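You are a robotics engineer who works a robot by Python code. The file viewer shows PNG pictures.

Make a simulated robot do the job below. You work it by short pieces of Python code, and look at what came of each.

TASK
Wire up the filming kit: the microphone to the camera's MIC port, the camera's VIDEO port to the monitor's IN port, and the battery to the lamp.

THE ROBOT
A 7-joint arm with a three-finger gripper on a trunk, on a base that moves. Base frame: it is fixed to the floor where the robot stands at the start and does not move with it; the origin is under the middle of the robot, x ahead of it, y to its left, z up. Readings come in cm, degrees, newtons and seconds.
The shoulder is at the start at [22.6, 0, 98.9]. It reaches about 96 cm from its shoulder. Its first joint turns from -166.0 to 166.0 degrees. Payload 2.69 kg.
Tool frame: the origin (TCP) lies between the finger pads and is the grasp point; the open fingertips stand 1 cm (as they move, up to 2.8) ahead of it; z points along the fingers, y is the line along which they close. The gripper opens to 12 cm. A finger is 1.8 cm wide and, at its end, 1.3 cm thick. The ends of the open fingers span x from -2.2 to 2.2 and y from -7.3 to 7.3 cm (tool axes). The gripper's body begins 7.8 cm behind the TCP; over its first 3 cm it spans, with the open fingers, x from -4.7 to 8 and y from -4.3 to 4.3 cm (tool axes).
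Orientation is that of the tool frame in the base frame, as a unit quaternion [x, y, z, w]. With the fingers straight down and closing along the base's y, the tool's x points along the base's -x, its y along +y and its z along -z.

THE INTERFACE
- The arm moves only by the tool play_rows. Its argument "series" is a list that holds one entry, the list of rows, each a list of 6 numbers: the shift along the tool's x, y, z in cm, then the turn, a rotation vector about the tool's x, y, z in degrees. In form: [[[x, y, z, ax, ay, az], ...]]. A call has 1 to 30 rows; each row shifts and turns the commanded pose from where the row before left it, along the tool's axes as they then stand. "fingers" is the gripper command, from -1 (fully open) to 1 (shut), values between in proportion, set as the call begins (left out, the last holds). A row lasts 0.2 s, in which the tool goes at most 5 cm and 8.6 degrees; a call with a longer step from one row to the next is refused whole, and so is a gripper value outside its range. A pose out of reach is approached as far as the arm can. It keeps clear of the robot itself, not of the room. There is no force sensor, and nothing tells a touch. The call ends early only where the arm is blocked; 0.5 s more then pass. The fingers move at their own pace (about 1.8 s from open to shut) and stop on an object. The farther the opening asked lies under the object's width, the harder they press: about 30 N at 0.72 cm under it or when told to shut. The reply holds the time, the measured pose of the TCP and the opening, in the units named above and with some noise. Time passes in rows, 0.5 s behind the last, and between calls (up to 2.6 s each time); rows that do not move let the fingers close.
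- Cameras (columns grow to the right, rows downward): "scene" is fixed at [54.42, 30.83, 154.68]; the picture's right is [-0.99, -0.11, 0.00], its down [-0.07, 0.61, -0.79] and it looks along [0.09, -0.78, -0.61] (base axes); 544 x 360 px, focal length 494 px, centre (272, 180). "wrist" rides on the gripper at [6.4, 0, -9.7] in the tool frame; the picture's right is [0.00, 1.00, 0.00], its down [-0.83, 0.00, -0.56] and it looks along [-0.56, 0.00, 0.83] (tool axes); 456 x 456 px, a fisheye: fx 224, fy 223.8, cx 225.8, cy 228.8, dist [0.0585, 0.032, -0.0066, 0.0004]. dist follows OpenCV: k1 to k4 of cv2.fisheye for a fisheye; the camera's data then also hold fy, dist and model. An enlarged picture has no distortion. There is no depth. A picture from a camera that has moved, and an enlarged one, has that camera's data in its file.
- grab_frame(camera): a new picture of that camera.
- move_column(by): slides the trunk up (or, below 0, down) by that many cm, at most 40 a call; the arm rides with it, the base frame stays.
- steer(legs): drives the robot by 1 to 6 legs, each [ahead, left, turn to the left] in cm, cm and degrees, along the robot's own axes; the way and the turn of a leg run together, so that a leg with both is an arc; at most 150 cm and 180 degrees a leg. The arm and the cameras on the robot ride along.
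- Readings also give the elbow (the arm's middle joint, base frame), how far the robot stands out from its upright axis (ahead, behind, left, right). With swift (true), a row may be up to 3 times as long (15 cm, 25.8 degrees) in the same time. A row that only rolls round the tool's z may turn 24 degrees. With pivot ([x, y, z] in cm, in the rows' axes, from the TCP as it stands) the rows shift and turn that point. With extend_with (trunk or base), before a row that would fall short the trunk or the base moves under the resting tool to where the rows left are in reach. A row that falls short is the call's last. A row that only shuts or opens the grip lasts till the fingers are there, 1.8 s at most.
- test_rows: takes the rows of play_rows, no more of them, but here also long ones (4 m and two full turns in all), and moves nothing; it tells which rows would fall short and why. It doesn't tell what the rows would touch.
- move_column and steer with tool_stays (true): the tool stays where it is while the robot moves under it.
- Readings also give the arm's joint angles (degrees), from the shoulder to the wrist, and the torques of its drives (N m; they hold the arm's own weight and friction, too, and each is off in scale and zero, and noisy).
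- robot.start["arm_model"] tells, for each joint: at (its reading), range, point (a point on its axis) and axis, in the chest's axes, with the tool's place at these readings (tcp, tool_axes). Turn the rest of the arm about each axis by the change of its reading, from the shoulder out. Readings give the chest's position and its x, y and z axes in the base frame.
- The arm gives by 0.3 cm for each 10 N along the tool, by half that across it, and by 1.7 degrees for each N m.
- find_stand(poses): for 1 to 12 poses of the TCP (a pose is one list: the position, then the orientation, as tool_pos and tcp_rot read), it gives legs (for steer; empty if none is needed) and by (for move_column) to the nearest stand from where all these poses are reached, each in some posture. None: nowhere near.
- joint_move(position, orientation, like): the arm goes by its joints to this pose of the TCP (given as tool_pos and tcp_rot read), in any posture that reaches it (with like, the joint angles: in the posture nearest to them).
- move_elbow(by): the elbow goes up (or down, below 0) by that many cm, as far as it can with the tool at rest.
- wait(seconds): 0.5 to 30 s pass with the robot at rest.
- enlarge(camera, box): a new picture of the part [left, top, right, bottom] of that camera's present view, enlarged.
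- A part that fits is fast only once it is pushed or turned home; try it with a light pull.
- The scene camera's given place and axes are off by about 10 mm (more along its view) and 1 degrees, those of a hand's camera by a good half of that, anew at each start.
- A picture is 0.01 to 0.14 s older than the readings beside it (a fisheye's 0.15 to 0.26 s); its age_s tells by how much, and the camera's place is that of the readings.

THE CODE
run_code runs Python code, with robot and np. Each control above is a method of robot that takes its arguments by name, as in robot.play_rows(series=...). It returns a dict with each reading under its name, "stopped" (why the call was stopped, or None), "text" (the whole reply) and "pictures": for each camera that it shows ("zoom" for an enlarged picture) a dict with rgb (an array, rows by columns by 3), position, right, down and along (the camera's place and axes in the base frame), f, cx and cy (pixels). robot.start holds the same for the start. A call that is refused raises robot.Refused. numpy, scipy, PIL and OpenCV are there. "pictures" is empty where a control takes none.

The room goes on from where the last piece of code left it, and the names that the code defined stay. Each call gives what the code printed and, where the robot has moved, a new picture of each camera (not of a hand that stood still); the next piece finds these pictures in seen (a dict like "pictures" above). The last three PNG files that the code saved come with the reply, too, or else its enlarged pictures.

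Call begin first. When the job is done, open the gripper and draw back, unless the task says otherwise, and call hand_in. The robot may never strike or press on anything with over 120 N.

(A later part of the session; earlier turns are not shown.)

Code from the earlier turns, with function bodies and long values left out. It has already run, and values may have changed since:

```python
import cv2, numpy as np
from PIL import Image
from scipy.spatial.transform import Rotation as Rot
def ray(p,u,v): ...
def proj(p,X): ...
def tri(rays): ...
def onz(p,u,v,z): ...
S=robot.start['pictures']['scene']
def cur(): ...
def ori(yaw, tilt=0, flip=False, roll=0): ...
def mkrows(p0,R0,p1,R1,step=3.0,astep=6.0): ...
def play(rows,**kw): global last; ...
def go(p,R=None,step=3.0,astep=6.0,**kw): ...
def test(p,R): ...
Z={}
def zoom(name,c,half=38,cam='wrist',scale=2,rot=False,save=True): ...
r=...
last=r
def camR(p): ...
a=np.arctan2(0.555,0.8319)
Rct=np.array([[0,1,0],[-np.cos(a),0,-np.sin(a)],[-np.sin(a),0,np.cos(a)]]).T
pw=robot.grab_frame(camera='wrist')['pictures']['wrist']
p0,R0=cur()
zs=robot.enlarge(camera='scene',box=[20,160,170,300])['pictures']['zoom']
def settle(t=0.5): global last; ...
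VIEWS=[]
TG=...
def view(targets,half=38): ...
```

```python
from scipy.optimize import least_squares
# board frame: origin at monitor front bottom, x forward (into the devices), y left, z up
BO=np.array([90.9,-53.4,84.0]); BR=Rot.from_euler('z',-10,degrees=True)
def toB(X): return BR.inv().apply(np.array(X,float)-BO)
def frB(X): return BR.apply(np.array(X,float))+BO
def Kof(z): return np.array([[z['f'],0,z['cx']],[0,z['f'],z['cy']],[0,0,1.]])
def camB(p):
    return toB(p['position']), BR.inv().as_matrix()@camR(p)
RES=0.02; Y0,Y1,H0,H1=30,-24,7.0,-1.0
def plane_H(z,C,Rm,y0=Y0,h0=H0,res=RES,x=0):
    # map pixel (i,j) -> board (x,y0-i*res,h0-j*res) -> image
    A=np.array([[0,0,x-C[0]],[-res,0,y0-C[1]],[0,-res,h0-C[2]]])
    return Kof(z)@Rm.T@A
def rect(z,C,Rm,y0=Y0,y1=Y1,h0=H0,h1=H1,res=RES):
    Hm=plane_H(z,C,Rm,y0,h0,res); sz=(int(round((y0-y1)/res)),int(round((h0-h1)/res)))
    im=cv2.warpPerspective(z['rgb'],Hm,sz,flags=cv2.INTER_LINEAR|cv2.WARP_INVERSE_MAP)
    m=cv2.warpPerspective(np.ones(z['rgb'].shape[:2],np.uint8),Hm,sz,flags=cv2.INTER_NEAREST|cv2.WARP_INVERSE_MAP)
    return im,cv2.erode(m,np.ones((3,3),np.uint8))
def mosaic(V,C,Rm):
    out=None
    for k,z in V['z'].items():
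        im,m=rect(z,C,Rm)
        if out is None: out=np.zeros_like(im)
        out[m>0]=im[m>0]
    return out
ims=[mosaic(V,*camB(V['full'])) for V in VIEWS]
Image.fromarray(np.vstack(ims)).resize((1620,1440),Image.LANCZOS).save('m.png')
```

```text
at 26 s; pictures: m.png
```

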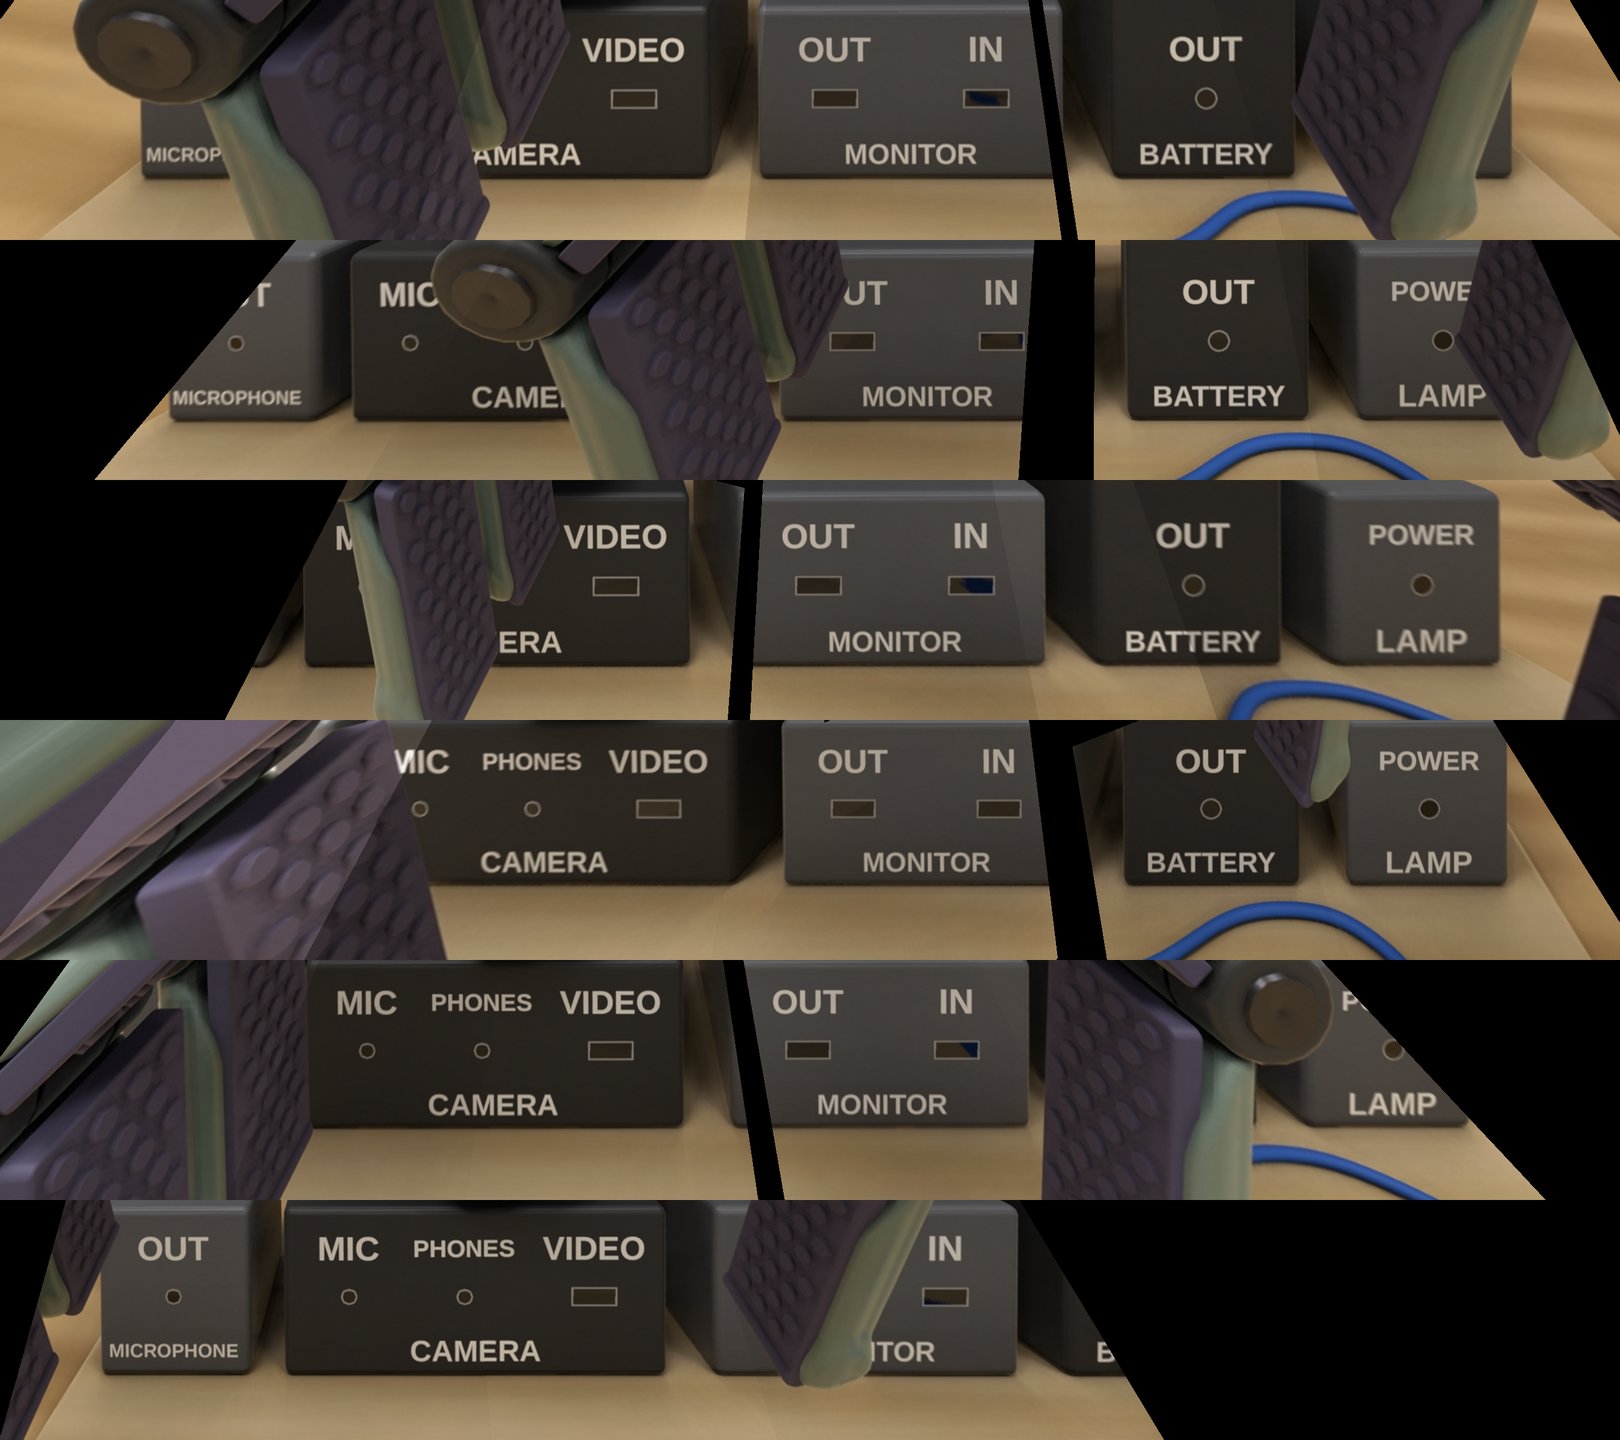

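```python
BO=frB([1.6,0,0.25]); print(BO)
TG={k:frB((0,y,2.8)) for k,y in dict(mic=24.5,camA=16.5,camB=10.5,mon=0,bat=-10.5,lamp=-17.8).items()}
for p,R in [(frB((-8,24,11)),ori(-25,5)),(frB((-14,20,14)),ori(-10,0,roll=20)),(frB((-10,8,13)),ori(35,0)),(frB((-9,-12,9)),ori(-10,25)),(frB((-8,-14,12)),ori(-10,0,roll=-20)),(frB((-9,-10,10)),ori(-40,5))]:
    go(p,R); view(TG)
ims=[mosaic(V,*camB(V['full'])) for V in VIEWS]
Image.fromarray(np.vstack(ims[:6])).resize((1350,1200),Image.LANCZOS).save('m.png')
Image.fromarray(np.vstack(ims[6:])).resize((1350,1200),Image.LANCZOS).save('m2.png')
```

```text
[ 92.476 -53.678  84.25 ]
at [ 87.97 -29.49  95.24] err [-0.795 -0.837 -0.01 ] rot err [-1.115 -2.128  2.463] w 12.01
6 cam in tool [ 6.326 -0.178 -9.579] [-0.078  0.151 -0.118] [-71.4  93.1  64.2  89.9  87.5 108.5 172.7] ['mic', 'camA', 'camB', 'mon']
at [ 82.01 -31.64  98.2 ] err [-0.151 -0.089 -0.05 ] rot err [-0.027 -0.339  0.036] w 12.01
7 cam in tool [ 6.375 -0.33  -9.668] [-0.124  0.169 -0.365] [-74.  112.5  75.  103.8  82.  108.8 149.3] ['mic', 'camA', 'camB']
at [ 84.09 -44.28  97.12] err [ 0.073 -0.217 -0.13 ] rot err [-0.213  0.293  0.385] w 12.01
8 cam in tool [ 6.349 -0.033 -9.692] [-0.133  0.077 -0.299] [-63.4 110.5  75.7  96.2  67.2 101.2  96.9] ['mic', 'camA', 'camB', 'mon']
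at [ 81.55 -63.75  93.52] err [0.021 0.183 0.27 ] rot err [ 0.317 -0.31  -0.031] w 12.01
9 cam in tool [ 6.488  0.006 -9.476] [ 0.015  0.161 -0.251] [-48.6 108.9  75.4 118.4  90.5  85.9 107. ] ['mon', 'bat', 'lamp']
at [ 82.21 -66.02  96.07] err [ 0.044  0.056 -0.18 ] rot err [-0.456  0.228 -0.172] w 12.01
10 cam in tool [ 6.378 -0.011 -9.541] [-0.119  0.116 -0.159] [-43.7  99.5  69.9  96.3  66.8  91.5 121.9] ['mon', 'bat', 'lamp']
at [ 81.87 -61.98  94.34] err [-0.006 -0.017  0.09 ] rot err [ 0.035  0.104 -0.174] w 12.01
11 cam in tool [ 6.385 -0.002 -9.55 ] [ 0.017  0.115 -0.111] [-43.7 103.2  72.6 101.4  75.7  99.8 148.6] ['mon', 'bat', 'lamp']
at 40 s; pictures: scene, wrist, m.png, m2.png
```

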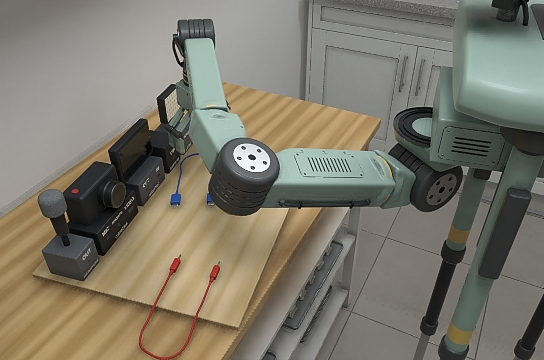

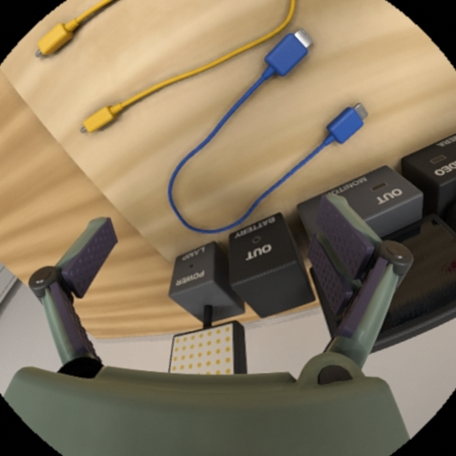

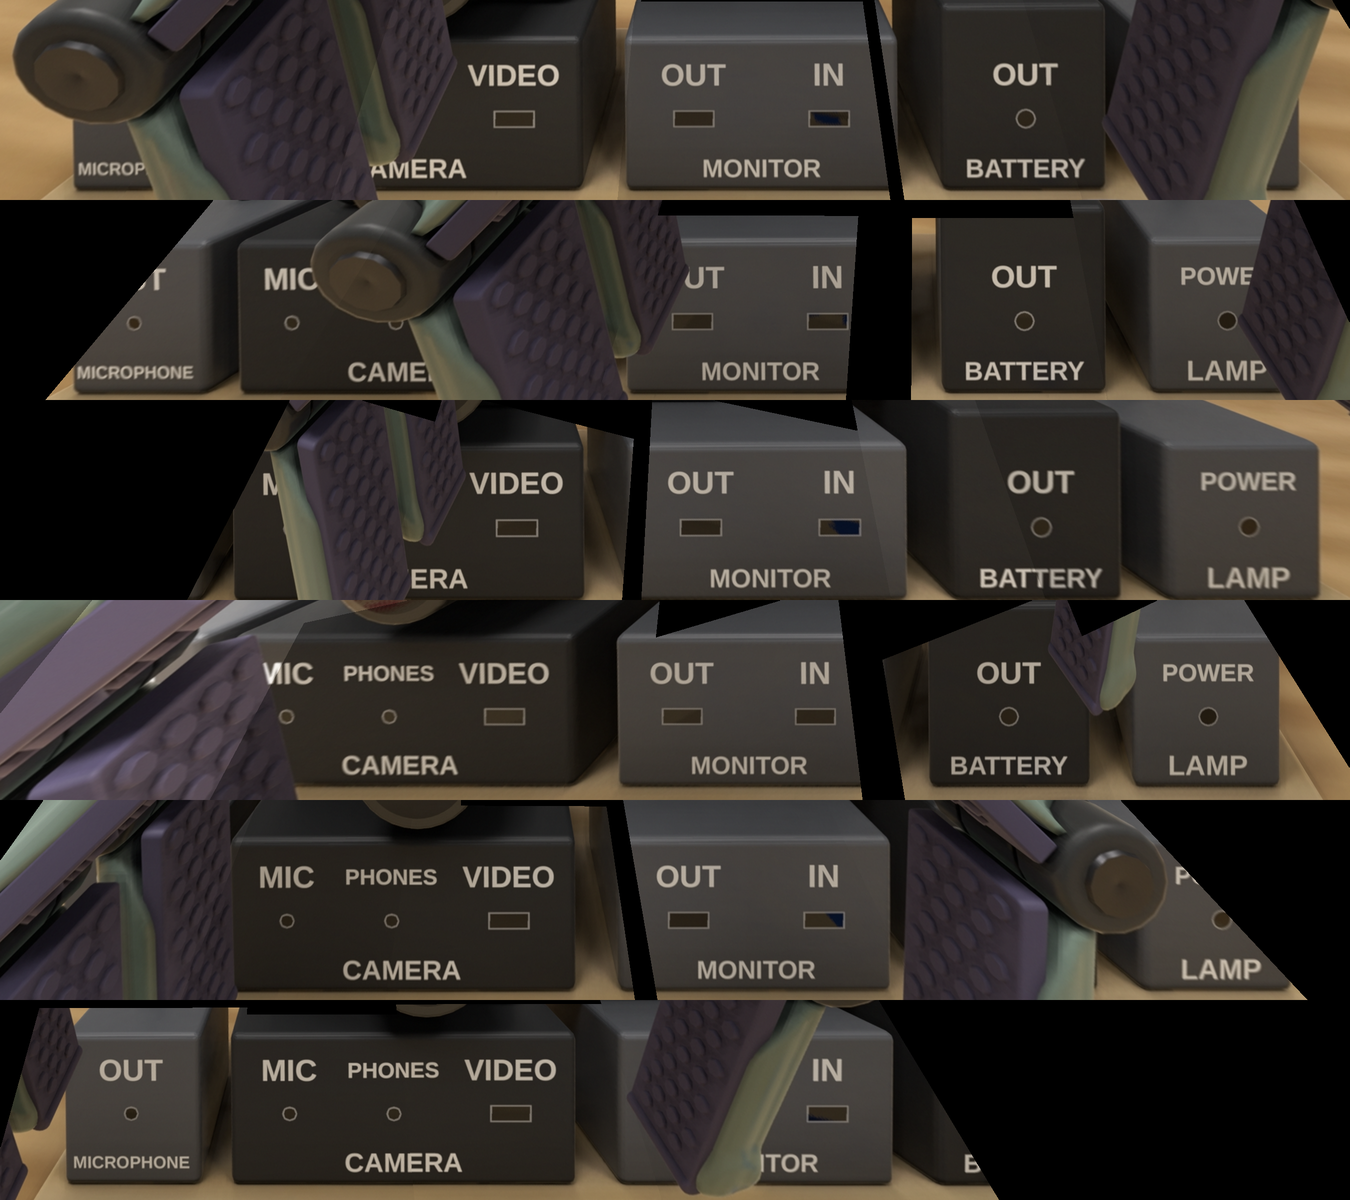

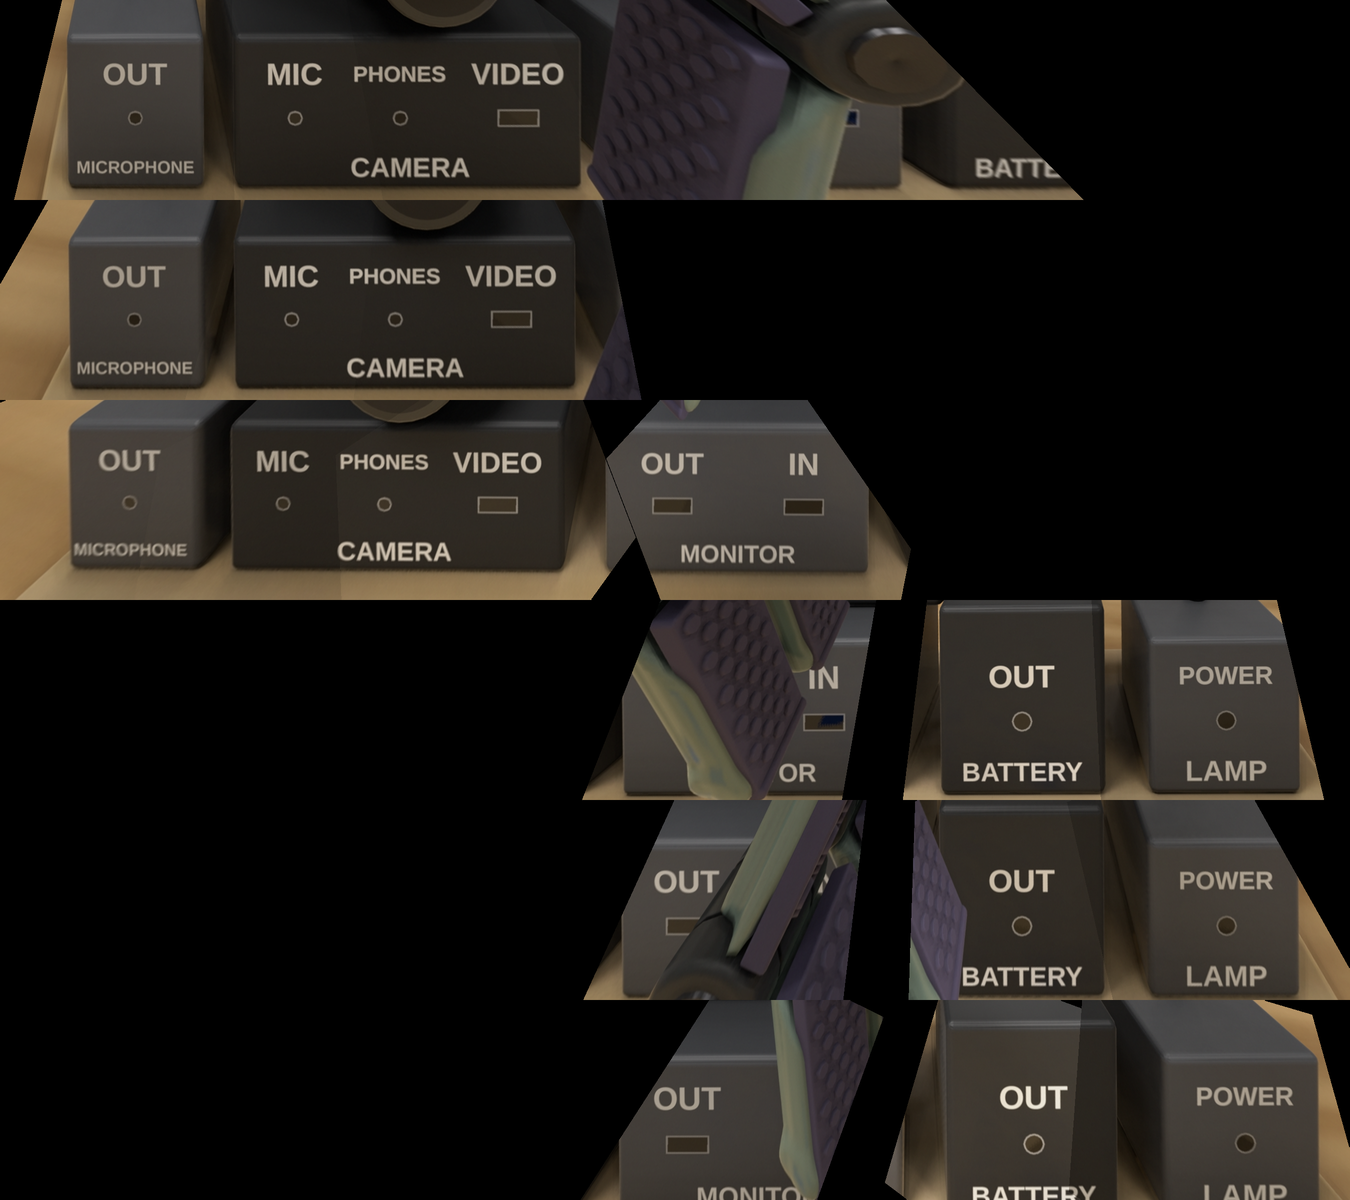

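```python
FD={'micT':(5,131,70,36,15),'micP':(5,131,113,12,12),'micL1':(5,103,162,32,10),'micL2':(5,161,162,32,10),
'cmT':(5,289,70,32,15),'cmP':(5,289,113,12,12),'phT':(5,393,70,50,13),'phP':(5,393,113,12,12),'viT':(5,510,70,50,15),'viP':(5,510,113,25,13),
'camL1':(5,374,162,32,14),'camL2':(5,434,162,32,14),
'moT':(0,693,75,36,15),'moP':(0,693,119,25,13),'miT':(0,828,75,20,15),'miP':(0,828,119,25,13),'monL1':(0,731,168,32,14),'monL2':(0,791,168,32,14),
'baT':(9,1021,77,36,15),'baP':(9,1021,121,14,14),'baL1':(9,991,172,32,14),'baL2':(9,1052,172,32,14),'laT':(9,1225,76,50,14),'laP':(9,1226,120,14,14),'laL':(9,1226,171,45,15)}
def gray(im):
    g=im.astype(np.float32).mean(2)
    return cv2.GaussianBlur(g,(0,0),1.0)-cv2.GaussianBlur(g,(0,0),6)
def patch(z,C,Rm,y,h,hw,hh,x=0):
    Hm=plane_H(z,C,Rm,y+hw*RES,h+hh*RES,RES,x); sz=(2*hw+1,2*hh+1)
    im=cv2.warpPerspective(z['rgb'],Hm,sz,flags=cv2.INTER_LINEAR|cv2.WARP_INVERSE_MAP,borderMode=cv2.BORDER_REPLICATE)
    m=cv2.warpPerspective(np.ones(z['rgb'].shape[:2],np.uint8),Hm,sz,flags=cv2.INTER_NEAREST|cv2.WARP_INVERSE_MAP)
    return im,m
TPL={};PT={}
for k,(vi,u,v,hw,hh) in FD.items():
    y,h=30-u/25,7-v/25; PT[k]=np.array([0,y,h])
    V=VIEWS[vi];C,Rm=camB(V['full'])
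    best=max((patch(z,C,Rm,y,h,2*hw+15,2*hh+15) for z in V['z'].values()),key=lambda t:t[1].mean())
    TPL[k]=gray(best[0])[15:-15,15:-15].copy()
    if best[1][15:-15,15:-15].mean()<1: print('partial',k)
def match(zs,C,Rm,S_=50,thr=0.8,keys=None):
    obs={}
    for k in (keys or TPL):
        T=TPL[k];hh,hw=T.shape[0]//2,T.shape[1]//2
        x,y,h=PT[k];best=None
        for z in zs:
            d=Rm.T@(PT[k]-C)
            if d[2]<=0: continue
            uv=(Kof(z)@d)[:2]/d[2]
            if uv.min()<-20 or uv.max()>476: continue
            im,m=patch(z,C,Rm,y,h,hw+S_,hh+S_,x)
            cc=cv2.matchTemplate(gray(im),T,cv2.TM_CCOEFF_NORMED)
            j,i=np.unravel_index(cc.argmax(),cc.shape)
            if min(i,j)==0 or max(i,j)==2*S_: continue
            if m[j:j+2*hh+1,i:i+2*hw+1].min()==0: continue
            s=cc[j,i]
            di=0.5*(cc[j,i-1]-cc[j,i+1])/(cc[j,i-1]-2*s+cc[j,i+1]); dj=0.5*(cc[j-1,i]-cc[j+1,i])/(cc[j-1,i]-2*s+cc[j+1,i])
            if s>thr and (best is None or s>best[0]):
                X=np.array([x,y-(i+di-S_)*RES,h-(j+dj-S_)*RES]); d=Rm.T@(X-C)
                best=(s,d/np.linalg.norm(d))
        if best: obs[k]=best[1]
    return obs
for V in VIEWS:
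    V['C'],V['Rm']=camB(V['full'])
    V['obs']=match(V['z'].values(),V['C'],V['Rm'],55,0.72); print(len(V['obs']),end=' ')
KEYS=list(FD)
tct=np.array([6.4,0,-9.7])
def BA(planar=False):
    global MT,MR
    nv=len(VIEWS)
    x0=np.concatenate([np.zeros(6),np.zeros(6*nv),np.concatenate([PT[k] for k in KEYS]),np.zeros(2)])
    def unpack(x):
        mt=tct+x[:3]; mr=Rct@Rot.from_rotvec(x[3:6]).as_matrix()
        cams=[(V['C']+x[6+6*i:9+6*i],Rot.from_rotvec(x[9+6*i:12+6*i]).as_matrix()@V['Rm']) for i,V in enumerate(VIEWS)]
        P=x[6+6*nv:-2].reshape(-1,3)
        return mt,mr,cams,P
    def res(x,parts=False):
        mt,mr,cams,P=unpack(x); r1=[];r2=[];r3=[]
        for V,(C,Rm) in zip(VIEWS,cams):
            ks=[KEYS.index(k) for k in V['obs']]
            d=(P[ks]-C)@Rm; d/=np.linalg.norm(d,axis=1)[:,None]
            r1.append(((d-np.array(list(V['obs'].values())))[:,:2]).ravel()/0.0003)
            Rt=Rm@mr.T; pt=C-Rt@mt
            r2.append(np.concatenate([(pt-toB(V['p']))/0.07,Rot.from_matrix(Rt@(BR.inv()*V['R']).as_matrix().T).as_rotvec()/0.0025]))
            Cn,Rn=camB(V['full'])
            r3.append(np.concatenate([(pt+Rt@tct-Cn)/0.07,Rot.from_matrix(Rt@Rct@Rn.T).as_rotvec()/0.0025]))
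        rp=(P[:,0]-x[-2]-x[-1]*P[:,1])/(0.002 if planar else 1.0)
        if parts: return np.concatenate(r1),np.array(r2),np.array(r3)
        return np.concatenate(r1+r2+r3+[rp,x[:3]/0.6,x[3:6]/0.012])
    s=least_squares(res,x0,loss='soft_l1',f_scale=2,x_scale='jac',max_nfev=60)
    r1,r2,r3=res(s.x,True)
    print('rms',r1.std(),np.abs(r1).max(),r2.std(0),r3.std(0))
    cov=np.linalg.inv(s.jac.T@s.jac); print('mount',s.x[:3],np.degrees(s.x[3:6]),'sd',np.sqrt(np.diag(cov))[:3],np.degrees(np.sqrt(np.diag(cov))[3:6]),'plane',s.x[-2],np.degrees(s.x[-1]))
    return unpack(s.x),s.x[-2:]
import time;t=time.time()
(mt,mr,cams,P),pl=BA();print(time.time()-t)
for k,p in zip(KEYS,P):print(k,p)
```

```text
partial camL2
14 16 16 21 14 14 12 12 18 10 9 8 rms 0.26429082146117755 1.0321784692984837 [0.394 0.672 0.928 0.533 0.461 0.502] [0.241 0.676 0.474 0.451 0.39  0.465]
mount [ 0.618  0.775 -0.1  ] [0.258 0.003 0.55 ] sd [0.05  0.047 0.088] [0.09  0.081 0.078] plane -0.7974375516991684 0.8425795452309419
22.029317140579224
micT [-0.412 25.584  3.93 ]
micP [-0.425 25.595  2.189]
micL1 [-0.394 26.755  0.178]
micL2 [-0.428 24.398  0.18 ]
cmT [-0.514 19.195  3.942]
cmP [-0.527 19.205  2.205]
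phT [-0.574 15.007  3.939]
phP [-0.588 15.014  2.208]
viT [-0.643 10.305  3.926]
viP [-0.657 10.312  2.198]
camL1 [-0.568 15.786  0.21 ]
camL2 [-0.596 13.368  0.203]
moT [-0.748  3.095  3.926]
moP [-0.754  3.11   2.167]
miT [-0.836 -2.292  3.923]
miP [-0.848 -2.277  2.172]
monL1 [-0.773  1.605  0.194]
monL2 [-0.809 -0.792  0.195]
baT [ -0.941 -10.107   3.92 ]
baP [ -0.955 -10.09    2.194]
baL1 [-0.924 -8.886  0.176]
baL2 [ -0.959 -11.291   0.166]
laT [ -1.055 -18.117   3.91 ]
laP [ -1.067 -18.136   2.187]
laL [ -1.056 -18.124   0.172]
at 40 s; pictures: none, as the robot has not moved
```

```python
def rebase(cams,P,pl):
    global BO,BR
    Pw=frB(P); cw=[(frB(C),BR.as_matrix()@Rm) for C,Rm in cams]
    BO=frB([pl[0],0,0]); BR=BR*Rot.from_euler('z',-np.arctan(pl[1]))
    for k,p in zip(KEYS,toB(Pw)): PT[k]=p*np.array([0,1,1])
    for V,(C,Rm) in zip(VIEWS,cw): V['C'],V['Rm']=toB(C),BR.inv().as_matrix()@Rm
rebase(cams,P,pl)
# averaged templates
def retemplate():
    for k in KEYS:
        _,_,_,hw,hh=FD[k]; acc=[]
        for V in VIEWS:
            if k not in V['obs']: continue
            im,m=max((patch(z,V['C'],V['Rm'],PT[k][1],PT[k][2],2*hw+15,2*hh+15) for z in V['z'].values()),key=lambda t:t[1].mean())
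            if m[10:-10,10:-10].min()==0: continue
            g=gray(im)[15:-15,15:-15]; acc.append(g/g.std())
        TPL[k]=np.median(acc,axis=0).astype(np.float32)
retemplate()
for V in VIEWS:
    V['obs']=match(V['z'].values(),V['C'],V['Rm'],10,0.85); print(len(V['obs']),end=' ')
(mt,mr,cams,P),pl=BA(True)
rebase(cams,P,pl)
print(BO,BR.as_euler('xyz',degrees=True))
ims=[mosaic(V,V['C'],V['Rm']) for V in VIEWS]
# port centres by point symmetry of the templates
PORT={}
for k in ['micP','cmP','phP','viP','moP','miP','baP','laP']:
    T=TPL[k]; T2=T[::-1,::-1][6:-6,6:-6].copy()
    cc=cv2.matchTemplate(T,T2,cv2.TM_CCOEFF_NORMED); j,i=np.unravel_index(cc.argmax(),cc.shape); s=cc[j,i]
    di=0.5*(cc[j,i-1]-cc[j,i+1])/(cc[j,i-1]-2*s+cc[j,i+1]); dj=0.5*(cc[j-1,i]-cc[j+1,i])/(cc[j-1,i]-2*s+cc[j+1,i])
    PORT[k]=PT[k]-np.array([0,(i+di-6)/2*RES,(j+dj-6)/2*RES]); print(k,PORT[k],s)
Image.fromarray(np.vstack([ims[6][:,:1350],ims[9][:,1350:],ims[0][:,700:2050]])).save('m.png')
```

```text
14 16 16 21 14 14 12 12 18 9 8 9 rms 0.29369886761011954 1.0885729026445523 [0.393 0.684 0.908 0.532 0.447 0.532] [0.263 0.677 0.497 0.441 0.396 0.46 ]
mount [ 0.628  0.773 -0.092] [0.259 0.011 0.54 ] sd [0.048 0.047 0.087] [0.064 0.081 0.077] plane -0.012193205259614887 -0.012137183973448479
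[ 91.678 -53.537  84.25 ] [  0.     0.   -10.83]
micP [-0.    25.599  2.162] 0.9913492
cmP [-0.    19.192  2.162] 0.9739626
phP [-0.    14.988  2.16 ] 0.9899421
viP [-0.    10.288  2.166] 0.9915393
moP [0.    3.088 2.175] 0.97183025
miP [-0.    -2.315  2.172] 0.9788234
baP [ -0.    -10.125   2.167] 0.98741305
laP [ -0.   -18.14   2.17] 0.98110163
at 40 s; pictures: m.png
```

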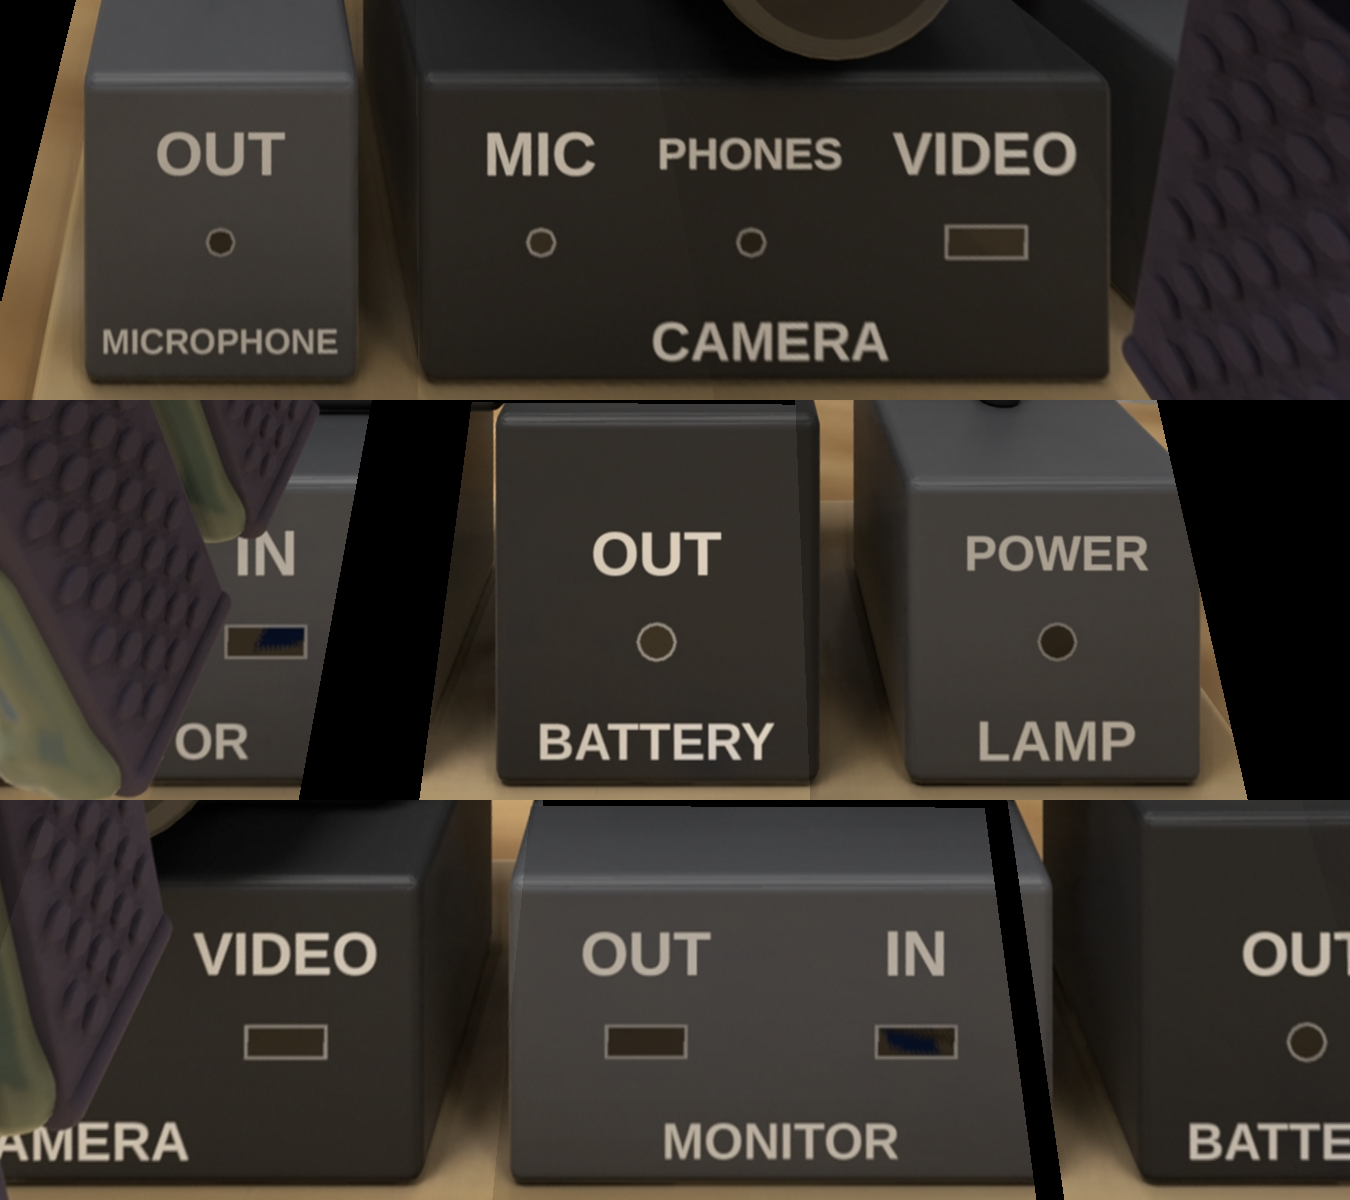

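```python
dz=2.167-2.8
BO=BO+np.array([0,0,dz])
for k in PT: PT[k]=PT[k]-[0,0,dz]
for k in PORT: PORT[k]=PORT[k]-[0,0,dz]
for V in VIEWS: V['C']=V['C']-[0,0,dz]
MT,MR=mt.copy(),mr.copy()
TG={k:frB((0,y,2.8)) for k,y in dict(mic=25.6,camA=17.2,camB=11.5,mon=0.4,bat=-10.1,lamp=-18.1).items()}
def oriB(yaw=0,tilt=0,roll=0): return ori(yaw,tilt,False,roll)
def readB():
    p,R=cur(); return toB(p),BR.inv()*R
def angs(R):
    e=(R*Rot.from_quat([0,1,0,0]).inv()).as_euler('ZXY',degrees=True); return np.array([e[0],-e[2],e[1]]) # yaw, tilt, roll
def prior():
    pw=robot.grab_frame(camera='wrist')['pictures']['wrist']
    p,R=readB(); Cn,Rn=camB(pw); R2=Rot.from_matrix(Rn@Rct.T); p2=Cn-R2.apply(tct)
    Rt=R*Rot.from_rotvec((R.inv()*R2).as_rotvec()/2); pt=(p+p2)/2
    return pw,pt,Rt
def cam_of(pt,Rt): return pt+Rt.apply(MT), Rt.as_matrix()@MR
def mk(p,C,Rm):
    q=dict(p); q['position']=C; q['right'],q['down'],q['along']=Rm.T; return q
def locate(wait=True,half=42,verbose=True):
    global LOC
    if wait: settle()
    pw,pt,Rt=prior(); C,Rm=cam_of(pt,Rt); q=mk(pw,C,Rm)
    zs=[];cs=[]
    cand=sorted([(np.hypot(*(proj(q,PT[k])-228)),k) for k in KEYS])
    for d,k in cand:
        c=proj(q,PT[k])
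        if d>175 or any(np.abs(c-c0).max()<half-14 for c0 in cs): continue
        if len(zs)>=9: break
        cs.append(c); zs.append(zoom('tmp',c,half,save=False))
    obs=match(zs,C,Rm,25,0.8)
    def solve(obs):
        Pk=np.array([PT[k] for k in obs]).reshape(-1,3); D=np.array(list(obs.values())).reshape(-1,3)
        def res(x):
            C,Rm=cam_of(pt+x[:3],Rot.from_rotvec(x[3:])*Rt)
            d=(Pk-C)@Rm; d/=np.linalg.norm(d,axis=1)[:,None]
            return np.concatenate([(d-D)[:,:2].ravel()/0.00015,x[:3]/0.06,x[3:]/0.002])
        s=least_squares(res,np.zeros(6),loss='soft_l1',f_scale=2,x_scale='jac'); return s
    s=solve(obs)
    C,Rm=cam_of(pt+s.x[:3],Rot.from_rotvec(s.x[3:])*Rt)
    obs=match(zs,C,Rm,8,0.88); s=solve(obs)
    p=pt+s.x[:3]; R=Rot.from_rotvec(s.x[3:])*Rt; C,Rm=cam_of(p,R)
    sd=np.sqrt(np.diag(np.linalg.inv(s.jac.T@s.jac)))
    LOC=dict(p=p,R=R,C=C,Rm=Rm,full=mk(pw,C,Rm),obs=obs,w=last['width'])
    if verbose: print('LOC',p,angs(R),'n',len(obs),'rms',round(float(s.fun[:-6].std()),2) if obs else None,'corr',s.x[:3],'sd',sd[:3],'cmd diff',p-CMD[0],np.degrees((R*CMD[1].inv()).as_rotvec()))
    return LOC
CMD=list(readB())
def gob(p,R=None,step=3.0,astep=6.0,quiet=False,**kw):
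    if R is None: R=CMD[1]
    p=np.array(p,float)
    play(mkrows(CMD[0],CMD[1],p,R,step,astep),**kw)
    CMD[0],CMD[1]=p,R
    p1,R1=readB(); e=np.degrees((R1*R.inv()).as_rotvec())
    if not quiet: print('at',p1,'err',p1-p,'rot err',e,'w',last['width'],'q',last['joint angles'])
    if last['stopped'] or np.linalg.norm(p1-p)>0.7 or np.linalg.norm(e)>2:
        print(last['text']); raise RuntimeError('move fell short')
def sync(L=None):
    L=L or LOC; CMD[0],CMD[1]=L['p'].copy(),L['R']
def grip(w,n=1):
    f=float(np.clip(1-w/6.0,-1,1)); play([[0]*6]*n,fingers=f); print('grip',w,'->',last['width'])
def zB(name,X,half=38,L=None,**kw):
    L=L or LOC
    z=zoom(name,proj(L['full'],X),half,**kw); z=mk(z,L['C'],L['Rm']); z['p']=L['p']; z['R']=L['R']; Z[name]=z; return z
# arm model
AM=robot.start['arm_model']
def fk(q):
    T=np.eye(4);pts=[]
    for i in range(7):
        pts.append((T@np.r_[AM['point'][i],1])[:3])
        R=Rot.from_rotvec(np.array(AM['axis'][i])/np.linalg.norm(AM['axis'][i])*np.radians(q[i]-AM['at'][i])).as_matrix(); c=np.array(AM['point'][i])
        M=np.eye(4);M[:3,:3]=R;M[:3,3]=c-R@c;T=T@M
    return (T@np.r_[AM['tcp'],1])[:3],T[:3,:3]@np.array(AM['tool_axes']).T,np.array(pts)
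locate();sync()
gob((-16,5,11),oriB(0,0)); locate()
grip(1.3); locate()
zoom('a1',(215,215),60)
```

```text
LOC [ -7.995 -10.109  10.579] [-29.056   4.888   0.002] n 10 rms 0.58 corr [ 0.022 -0.014 -0.029] sd [0.008 0.008 0.008] cmd diff [ 0.04  -0.016 -0.104] [ 0.05  -0.018  0.033]
at [-16.149   5.073  11.273] err [-0.149  0.073  0.273] rot err [ 0.022 -0.228  0.162] w 12.01 q [-69.6, 105.9, 69.9, 113.3, 67.3, 101.1, 131.9]
LOC [-16.103   4.966  11.122] [0.21  0.135 0.164] n 16 rms 0.39 corr [-0.036 -0.016 -0.042] sd [0.01  0.01  0.016] cmd diff [-0.103 -0.034  0.122] [ 0.164 -0.134  0.21 ]
grip 1.3 -> 1.34
LOC [-16.082   4.906  11.115] [0.192 0.136 0.22 ] n 16 rms 0.48 corr [ 0.023 -0.005  0.004] sd [0.009 0.006 0.016] cmd diff [-0.082 -0.094  0.115] [ 0.221 -0.136  0.192]
at 44 s; pictures: scene, wrist, a1.png
```

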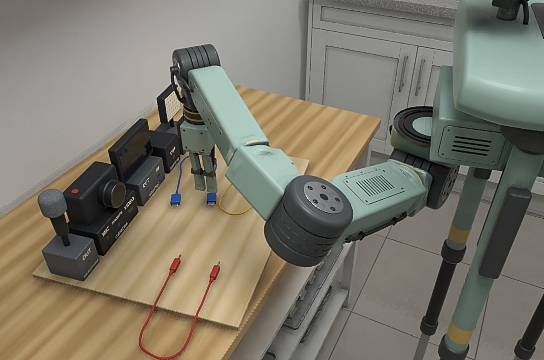

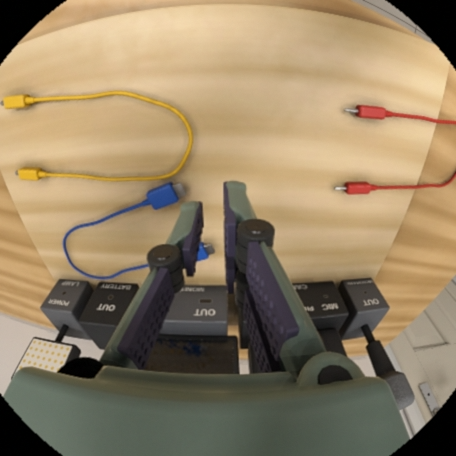

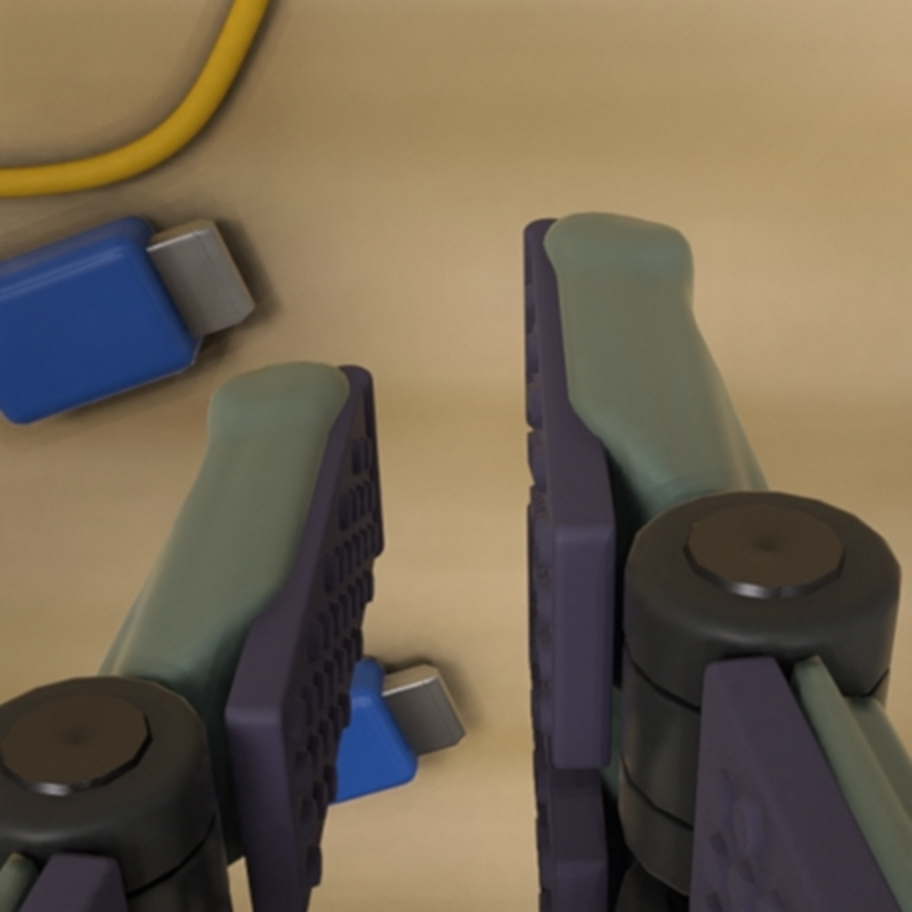

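```python
def tray(z,u,v,s=2):
    d=MR@np.array([((u+0.5)/s-0.5-z['cx'])/z['f'],((v+0.5)/s-0.5-z['cy'])/z['f'],1]); return MT,d/np.linalg.norm(d)
def tint(z,u,v,ax,val,s=2):
    o,d=tray(z,u,v,s); return o+d*(val-o[ax])/d[ax]
z=Z['a1']
print('single near',tint(z,372,367,0,0.9),tint(z,372,367,1,-0.67))
print('single far',tint(z,383,550,0,-0.9),tint(z,383,550,1,-0.67))
print('pair near',tint(z,527,220,0,2.2))
print('pad top single',tint(z,250,712,0,0.9),'pair',tint(z,556,528,0,2.2),tint(z,556,767,0,0.4))
# scene camera
SC,SR=camB(S)
szs=[]
for k in ['micP','cmP','viP','moP','miP','baP','laP']:
    c=proj(mk(S,SC,SR),PT[k]); szs.append(zoom('tmp',c,40,cam='scene',save=False))
print(szs[0]['rgb'].shape,szs[0]['f'])
Image.fromarray(mosaic({'z':dict(enumerate(szs))},SC,SR)).resize((1350,200)).save('m.png')
zoom('s1',(204,165),36,cam='scene')
zoom('a2',(357,150),50)
```

```text
single near [ 0.9   -0.641  2.542] [ 0.776 -0.67   2.791]
single far [-0.9   -0.654  2.471] [-0.988 -0.67   2.608]
pair near [2.2   0.687 2.527]
pad top single [ 0.9   -0.999 -2.108] pair [ 2.2    0.86  -2.113] [ 0.4    0.855 -2.06 ]
(360, 544, 3) 2225.5
at 44 s; pictures: m.png, s1.png, a2.png
```

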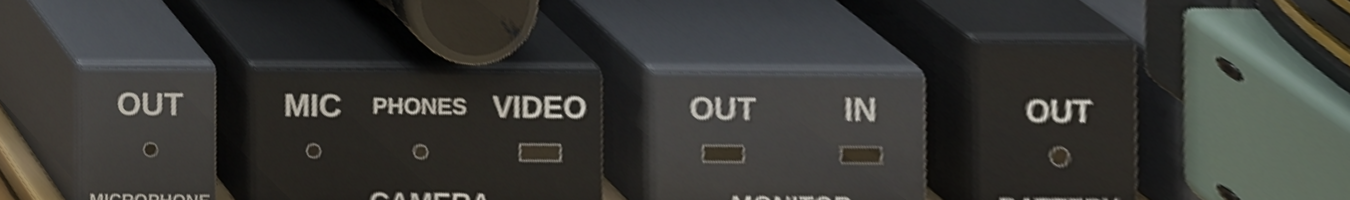

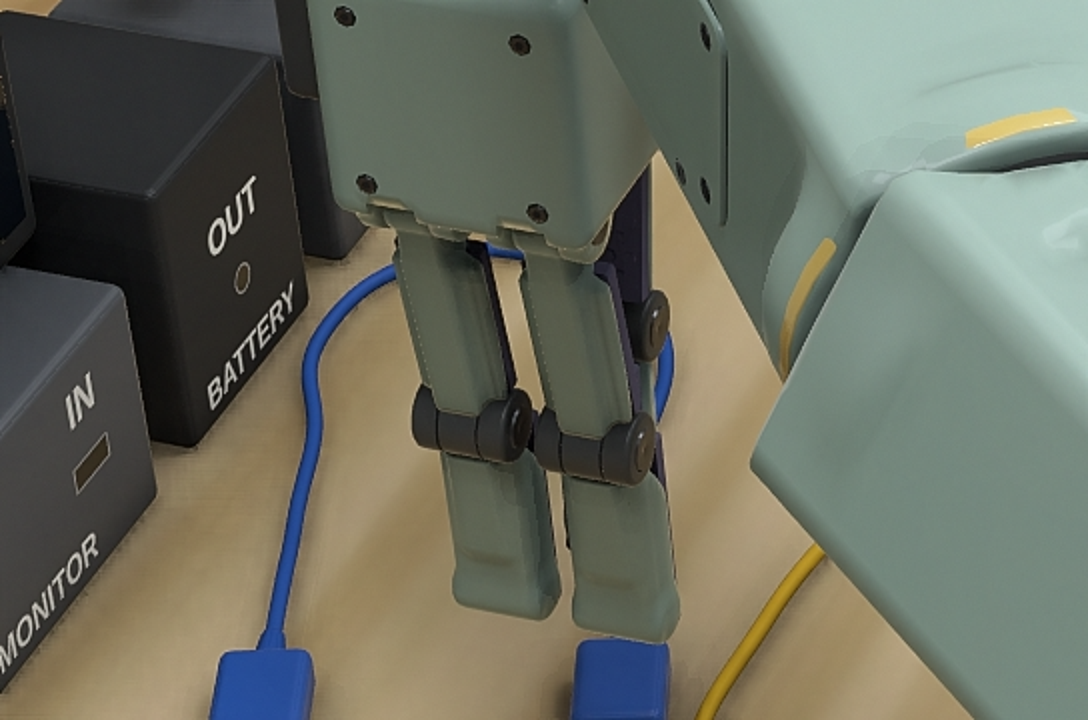

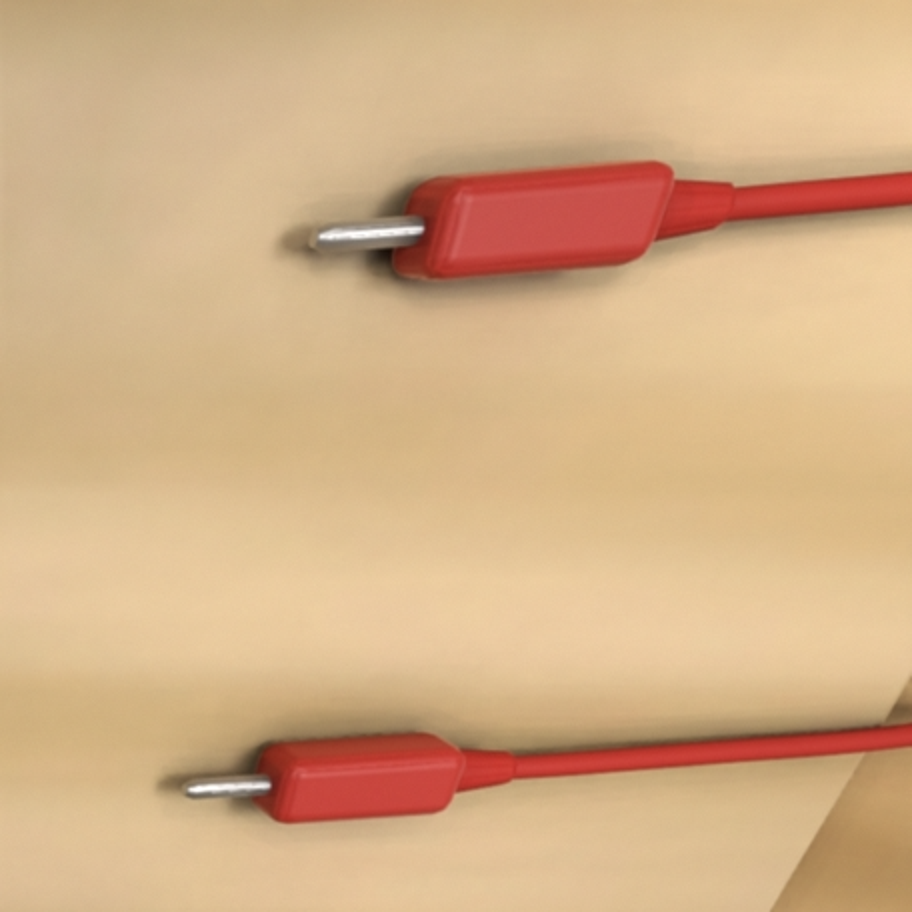

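```python
def chest():
    return np.array(last['chest position']),np.array(last['chest axes']).T
def fkw(q):
    c,A=chest(); p,R,pts=fk(q); return c+A@p, Rot.from_matrix(A@R), c+pts@A.T
q=np.array(last['joint angles']); print(fkw(q)[0],last['tool_pos'])
RNG=np.array(AM['range'])
def ik(pB,RB,q0):
    p=frB(pB);R=BR*RB
    def res(q):
        a,b,pts=fkw(q); return np.r_[a-p,np.degrees((b*R.inv()).as_rotvec())*0.3,(q-q0)*0.002]
    s=least_squares(res,np.clip(q0,RNG[:,0]+1,RNG[:,1]-1),bounds=(RNG[:,0],RNG[:,1])); return s.x,np.abs(s.fun[:6]).max(),fkw(s.x)[2][3]
qm=q*np.array([-1,1,-1,1,-1,1,-1])
for pB,RB in [((-16.7,21,2.8),oriB(-90)),((-24,21,2.8),oriB(-90)),((-2.4,25.6,5),oriB(0)),((-2.4,19.2,5),oriB(0)),((-2.4,-10,5),oriB(0)),((-2.4,-18,5),oriB(0)),((-19,-13,2.8),oriB(-90)),((-27,-12,2.8),oriB(-90))]:
    print(pB,ik(np.array(pB),RB,qm))
for t in np.linspace(0,1,9):
    a,b,pts=fkw(q+(qm-q)*t); print(t,a,b.as_matrix()[:,2],pts[3],pts[5])
```

```text
[ 76.735 -45.684  94.761] [76.78, -45.7, 94.71]
(-16.7, 21, 2.8) (array([ 27.085, 117.438, -92.881, 108.765, -64.54 ,  79.021, -10.741]), np.float64(0.0016153448867370617), array([ 63.166, -61.737, 115.341]))
(-24, 21, 2.8) (array([ 29.601, 124.   , -90.896, 120.749, -60.235,  72.721,  -2.98 ]), np.float64(0.0017187849545181684), array([ 60.755, -61.556, 118.995]))
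(-2.4, 25.6, 5) (array([  10.219,  102.535,  -86.381,   71.596,  -79.165,   97.294, -116.758]), np.float64(0.0008571131158966261), array([ 69.649, -54.069, 106.941]))
(-2.4, 19.2, 5) (array([  19.836,  102.886,  -85.434,   79.3  ,  -78.103,   96.757, -118.541]), np.float64(0.0006430536772688252), array([ 67.63 , -59.619, 107.212]))
(-2.4, -10, 5) (array([  54.187,  101.509,  -82.263,   88.624,  -78.572,   97.856, -143.22 ]), np.float64(0.0004223912585846757), array([ 53.938, -75.37 , 106.557]))
(-2.4, -18, 5) (array([  59.978,  100.919,  -82.331,   84.41 ,  -79.763,   98.562, -153.29 ]), np.float64(0.0004831292579188448), array([ 50.827, -77.148, 106.191]))
(-19, -13, 2.8) (array([ 81.538, 112.832, -83.945, 122.636, -67.52 ,  82.683, -48.362]), np.float64(0.0011137945377295818), array([ 38.089, -78.313, 113.221]))
(-27, -12, 2.8) (array([ 93.354, 115.594, -78.021, 136.615, -63.866,  79.318, -45.724]), np.float64(0.0011489741581873678), array([ 31.402, -77.266, 115.12 ]))
0.0 [ 76.735 -45.684  94.761] [ 0.001  0.004 -1.   ] [ 55.843 -17.403 109.981] [ 76.699 -45.772 118.301]
0.125 [ 66.558 -61.692 105.379] [-0.098 -0.252 -0.963] [ 62.67  -24.521 110.884] [ 68.855 -55.765 128.045]
0.25 [ 50.651 -66.306 115.012] [-0.342 -0.329 -0.88 ] [ 67.092 -32.942 111.597] [ 58.699 -58.556 135.731]
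0.375 [ 37.553 -58.958 121.749] [-0.569 -0.179 -0.803] [ 69.059 -41.981 112.053] [ 50.943 -54.754 140.648]
0.5 [ 34.171 -44.967 124.171] [-0.626  0.111 -0.772] [ 68.632 -51.08  112.211] [ 48.908 -47.582 142.339]
0.625 [ 42.15  -32.988 121.751] [-0.473  0.363 -0.803] [ 65.897 -59.769 112.056] [ 53.278 -41.543 140.648]
0.75 [ 56.971 -30.585 115.014] [-0.208  0.427 -0.88 ] [ 60.939 -67.575 111.602] [ 61.863 -40.634 135.731]
0.875 [ 70.319 -40.38  105.38 ] [-0.005  0.27  -0.963] [ 53.888 -73.956 110.891] [ 70.44  -46.74  128.044]
1.0 [ 74.372 -58.903  94.758] [-0.    -0.004 -1.   ] [ 45.031 -78.286 109.99 ] [ 74.37  -58.816 118.297]
at 44 s; pictures: none, as the robot has not moved
```

```python
def jm(qq):
    global last
    a,b,pts=fkw(qq)
    last=robot.joint_move(position=[float(x) for x in a],orientation=[float(x) for x in b.as_quat()],like=[float(x) for x in qq])
    print(np.round(qq),'->',last['joint angles'],last['tool_pos'],last['stopped'])
    if last['stopped']: raise RuntimeError
    return last
def swing_path(qa,qb,n=6):
    out=[]
    for t in np.linspace(0,1,n+1)[1:]:
        qq=qa+(qb-qa)*t; qq[3]-=35*np.sin(np.pi*t); qq[5]-=10*np.sin(np.pi*t); out.append(qq)
    return out
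gob((-20,5,20),oriB(0))
qa=np.array(last['joint angles']); qb,e,_=ik(np.array((-22,10,20)),oriB(0),qa*np.array([-1,1,-1,1,-1,1,-1])); print(qb,e)
path=swing_path(qa,qb)
for qq in path: a,b,pts=fkw(qq); print(qq,toB(a),toB(pts[5]))
```

```text
at [-20.221   5.017  19.913] err [-0.221  0.017 -0.087] rot err [ 0.239 -0.092  0.047] w 1.32 q [-72.9, 111.7, 59.1, 111.0, 57.3, 108.3, 131.2]
[  51.108  123.791  -64.666  111.305  -49.254   97.422 -108.456] 0.00030332839810414563
[-52.232 113.715  38.472  93.551  39.541 101.487  91.257] [-24.002 -13.091  39.236] [-23.998   0.042  58.772]
[-31.564 115.73   17.845  80.791  21.782  96.014  51.315] [-40.864 -16.474  56.998] [-29.439   0.925  67.992]
[-10.896 117.745  -2.783  76.153   4.023  92.861  11.372] [-54.383  -1.503  64.266] [-32.62    4.452  70.976]
[  9.772 119.761 -23.41   80.893 -13.736  92.388 -28.571] [-51.563  18.535  57.356] [-32.952   9.333  68.449]
[ 30.44  121.776 -44.038  93.754 -31.495  94.235 -68.514] [-35.158  24.765  39.586] [-28.707  13.381  59.154]
[  51.108  123.791  -64.666  111.305  -49.254   97.422 -108.456] [-22.  10.  20.] [-22.003  10.     43.54 ]
at 45 s; pictures: scene, wrist
```

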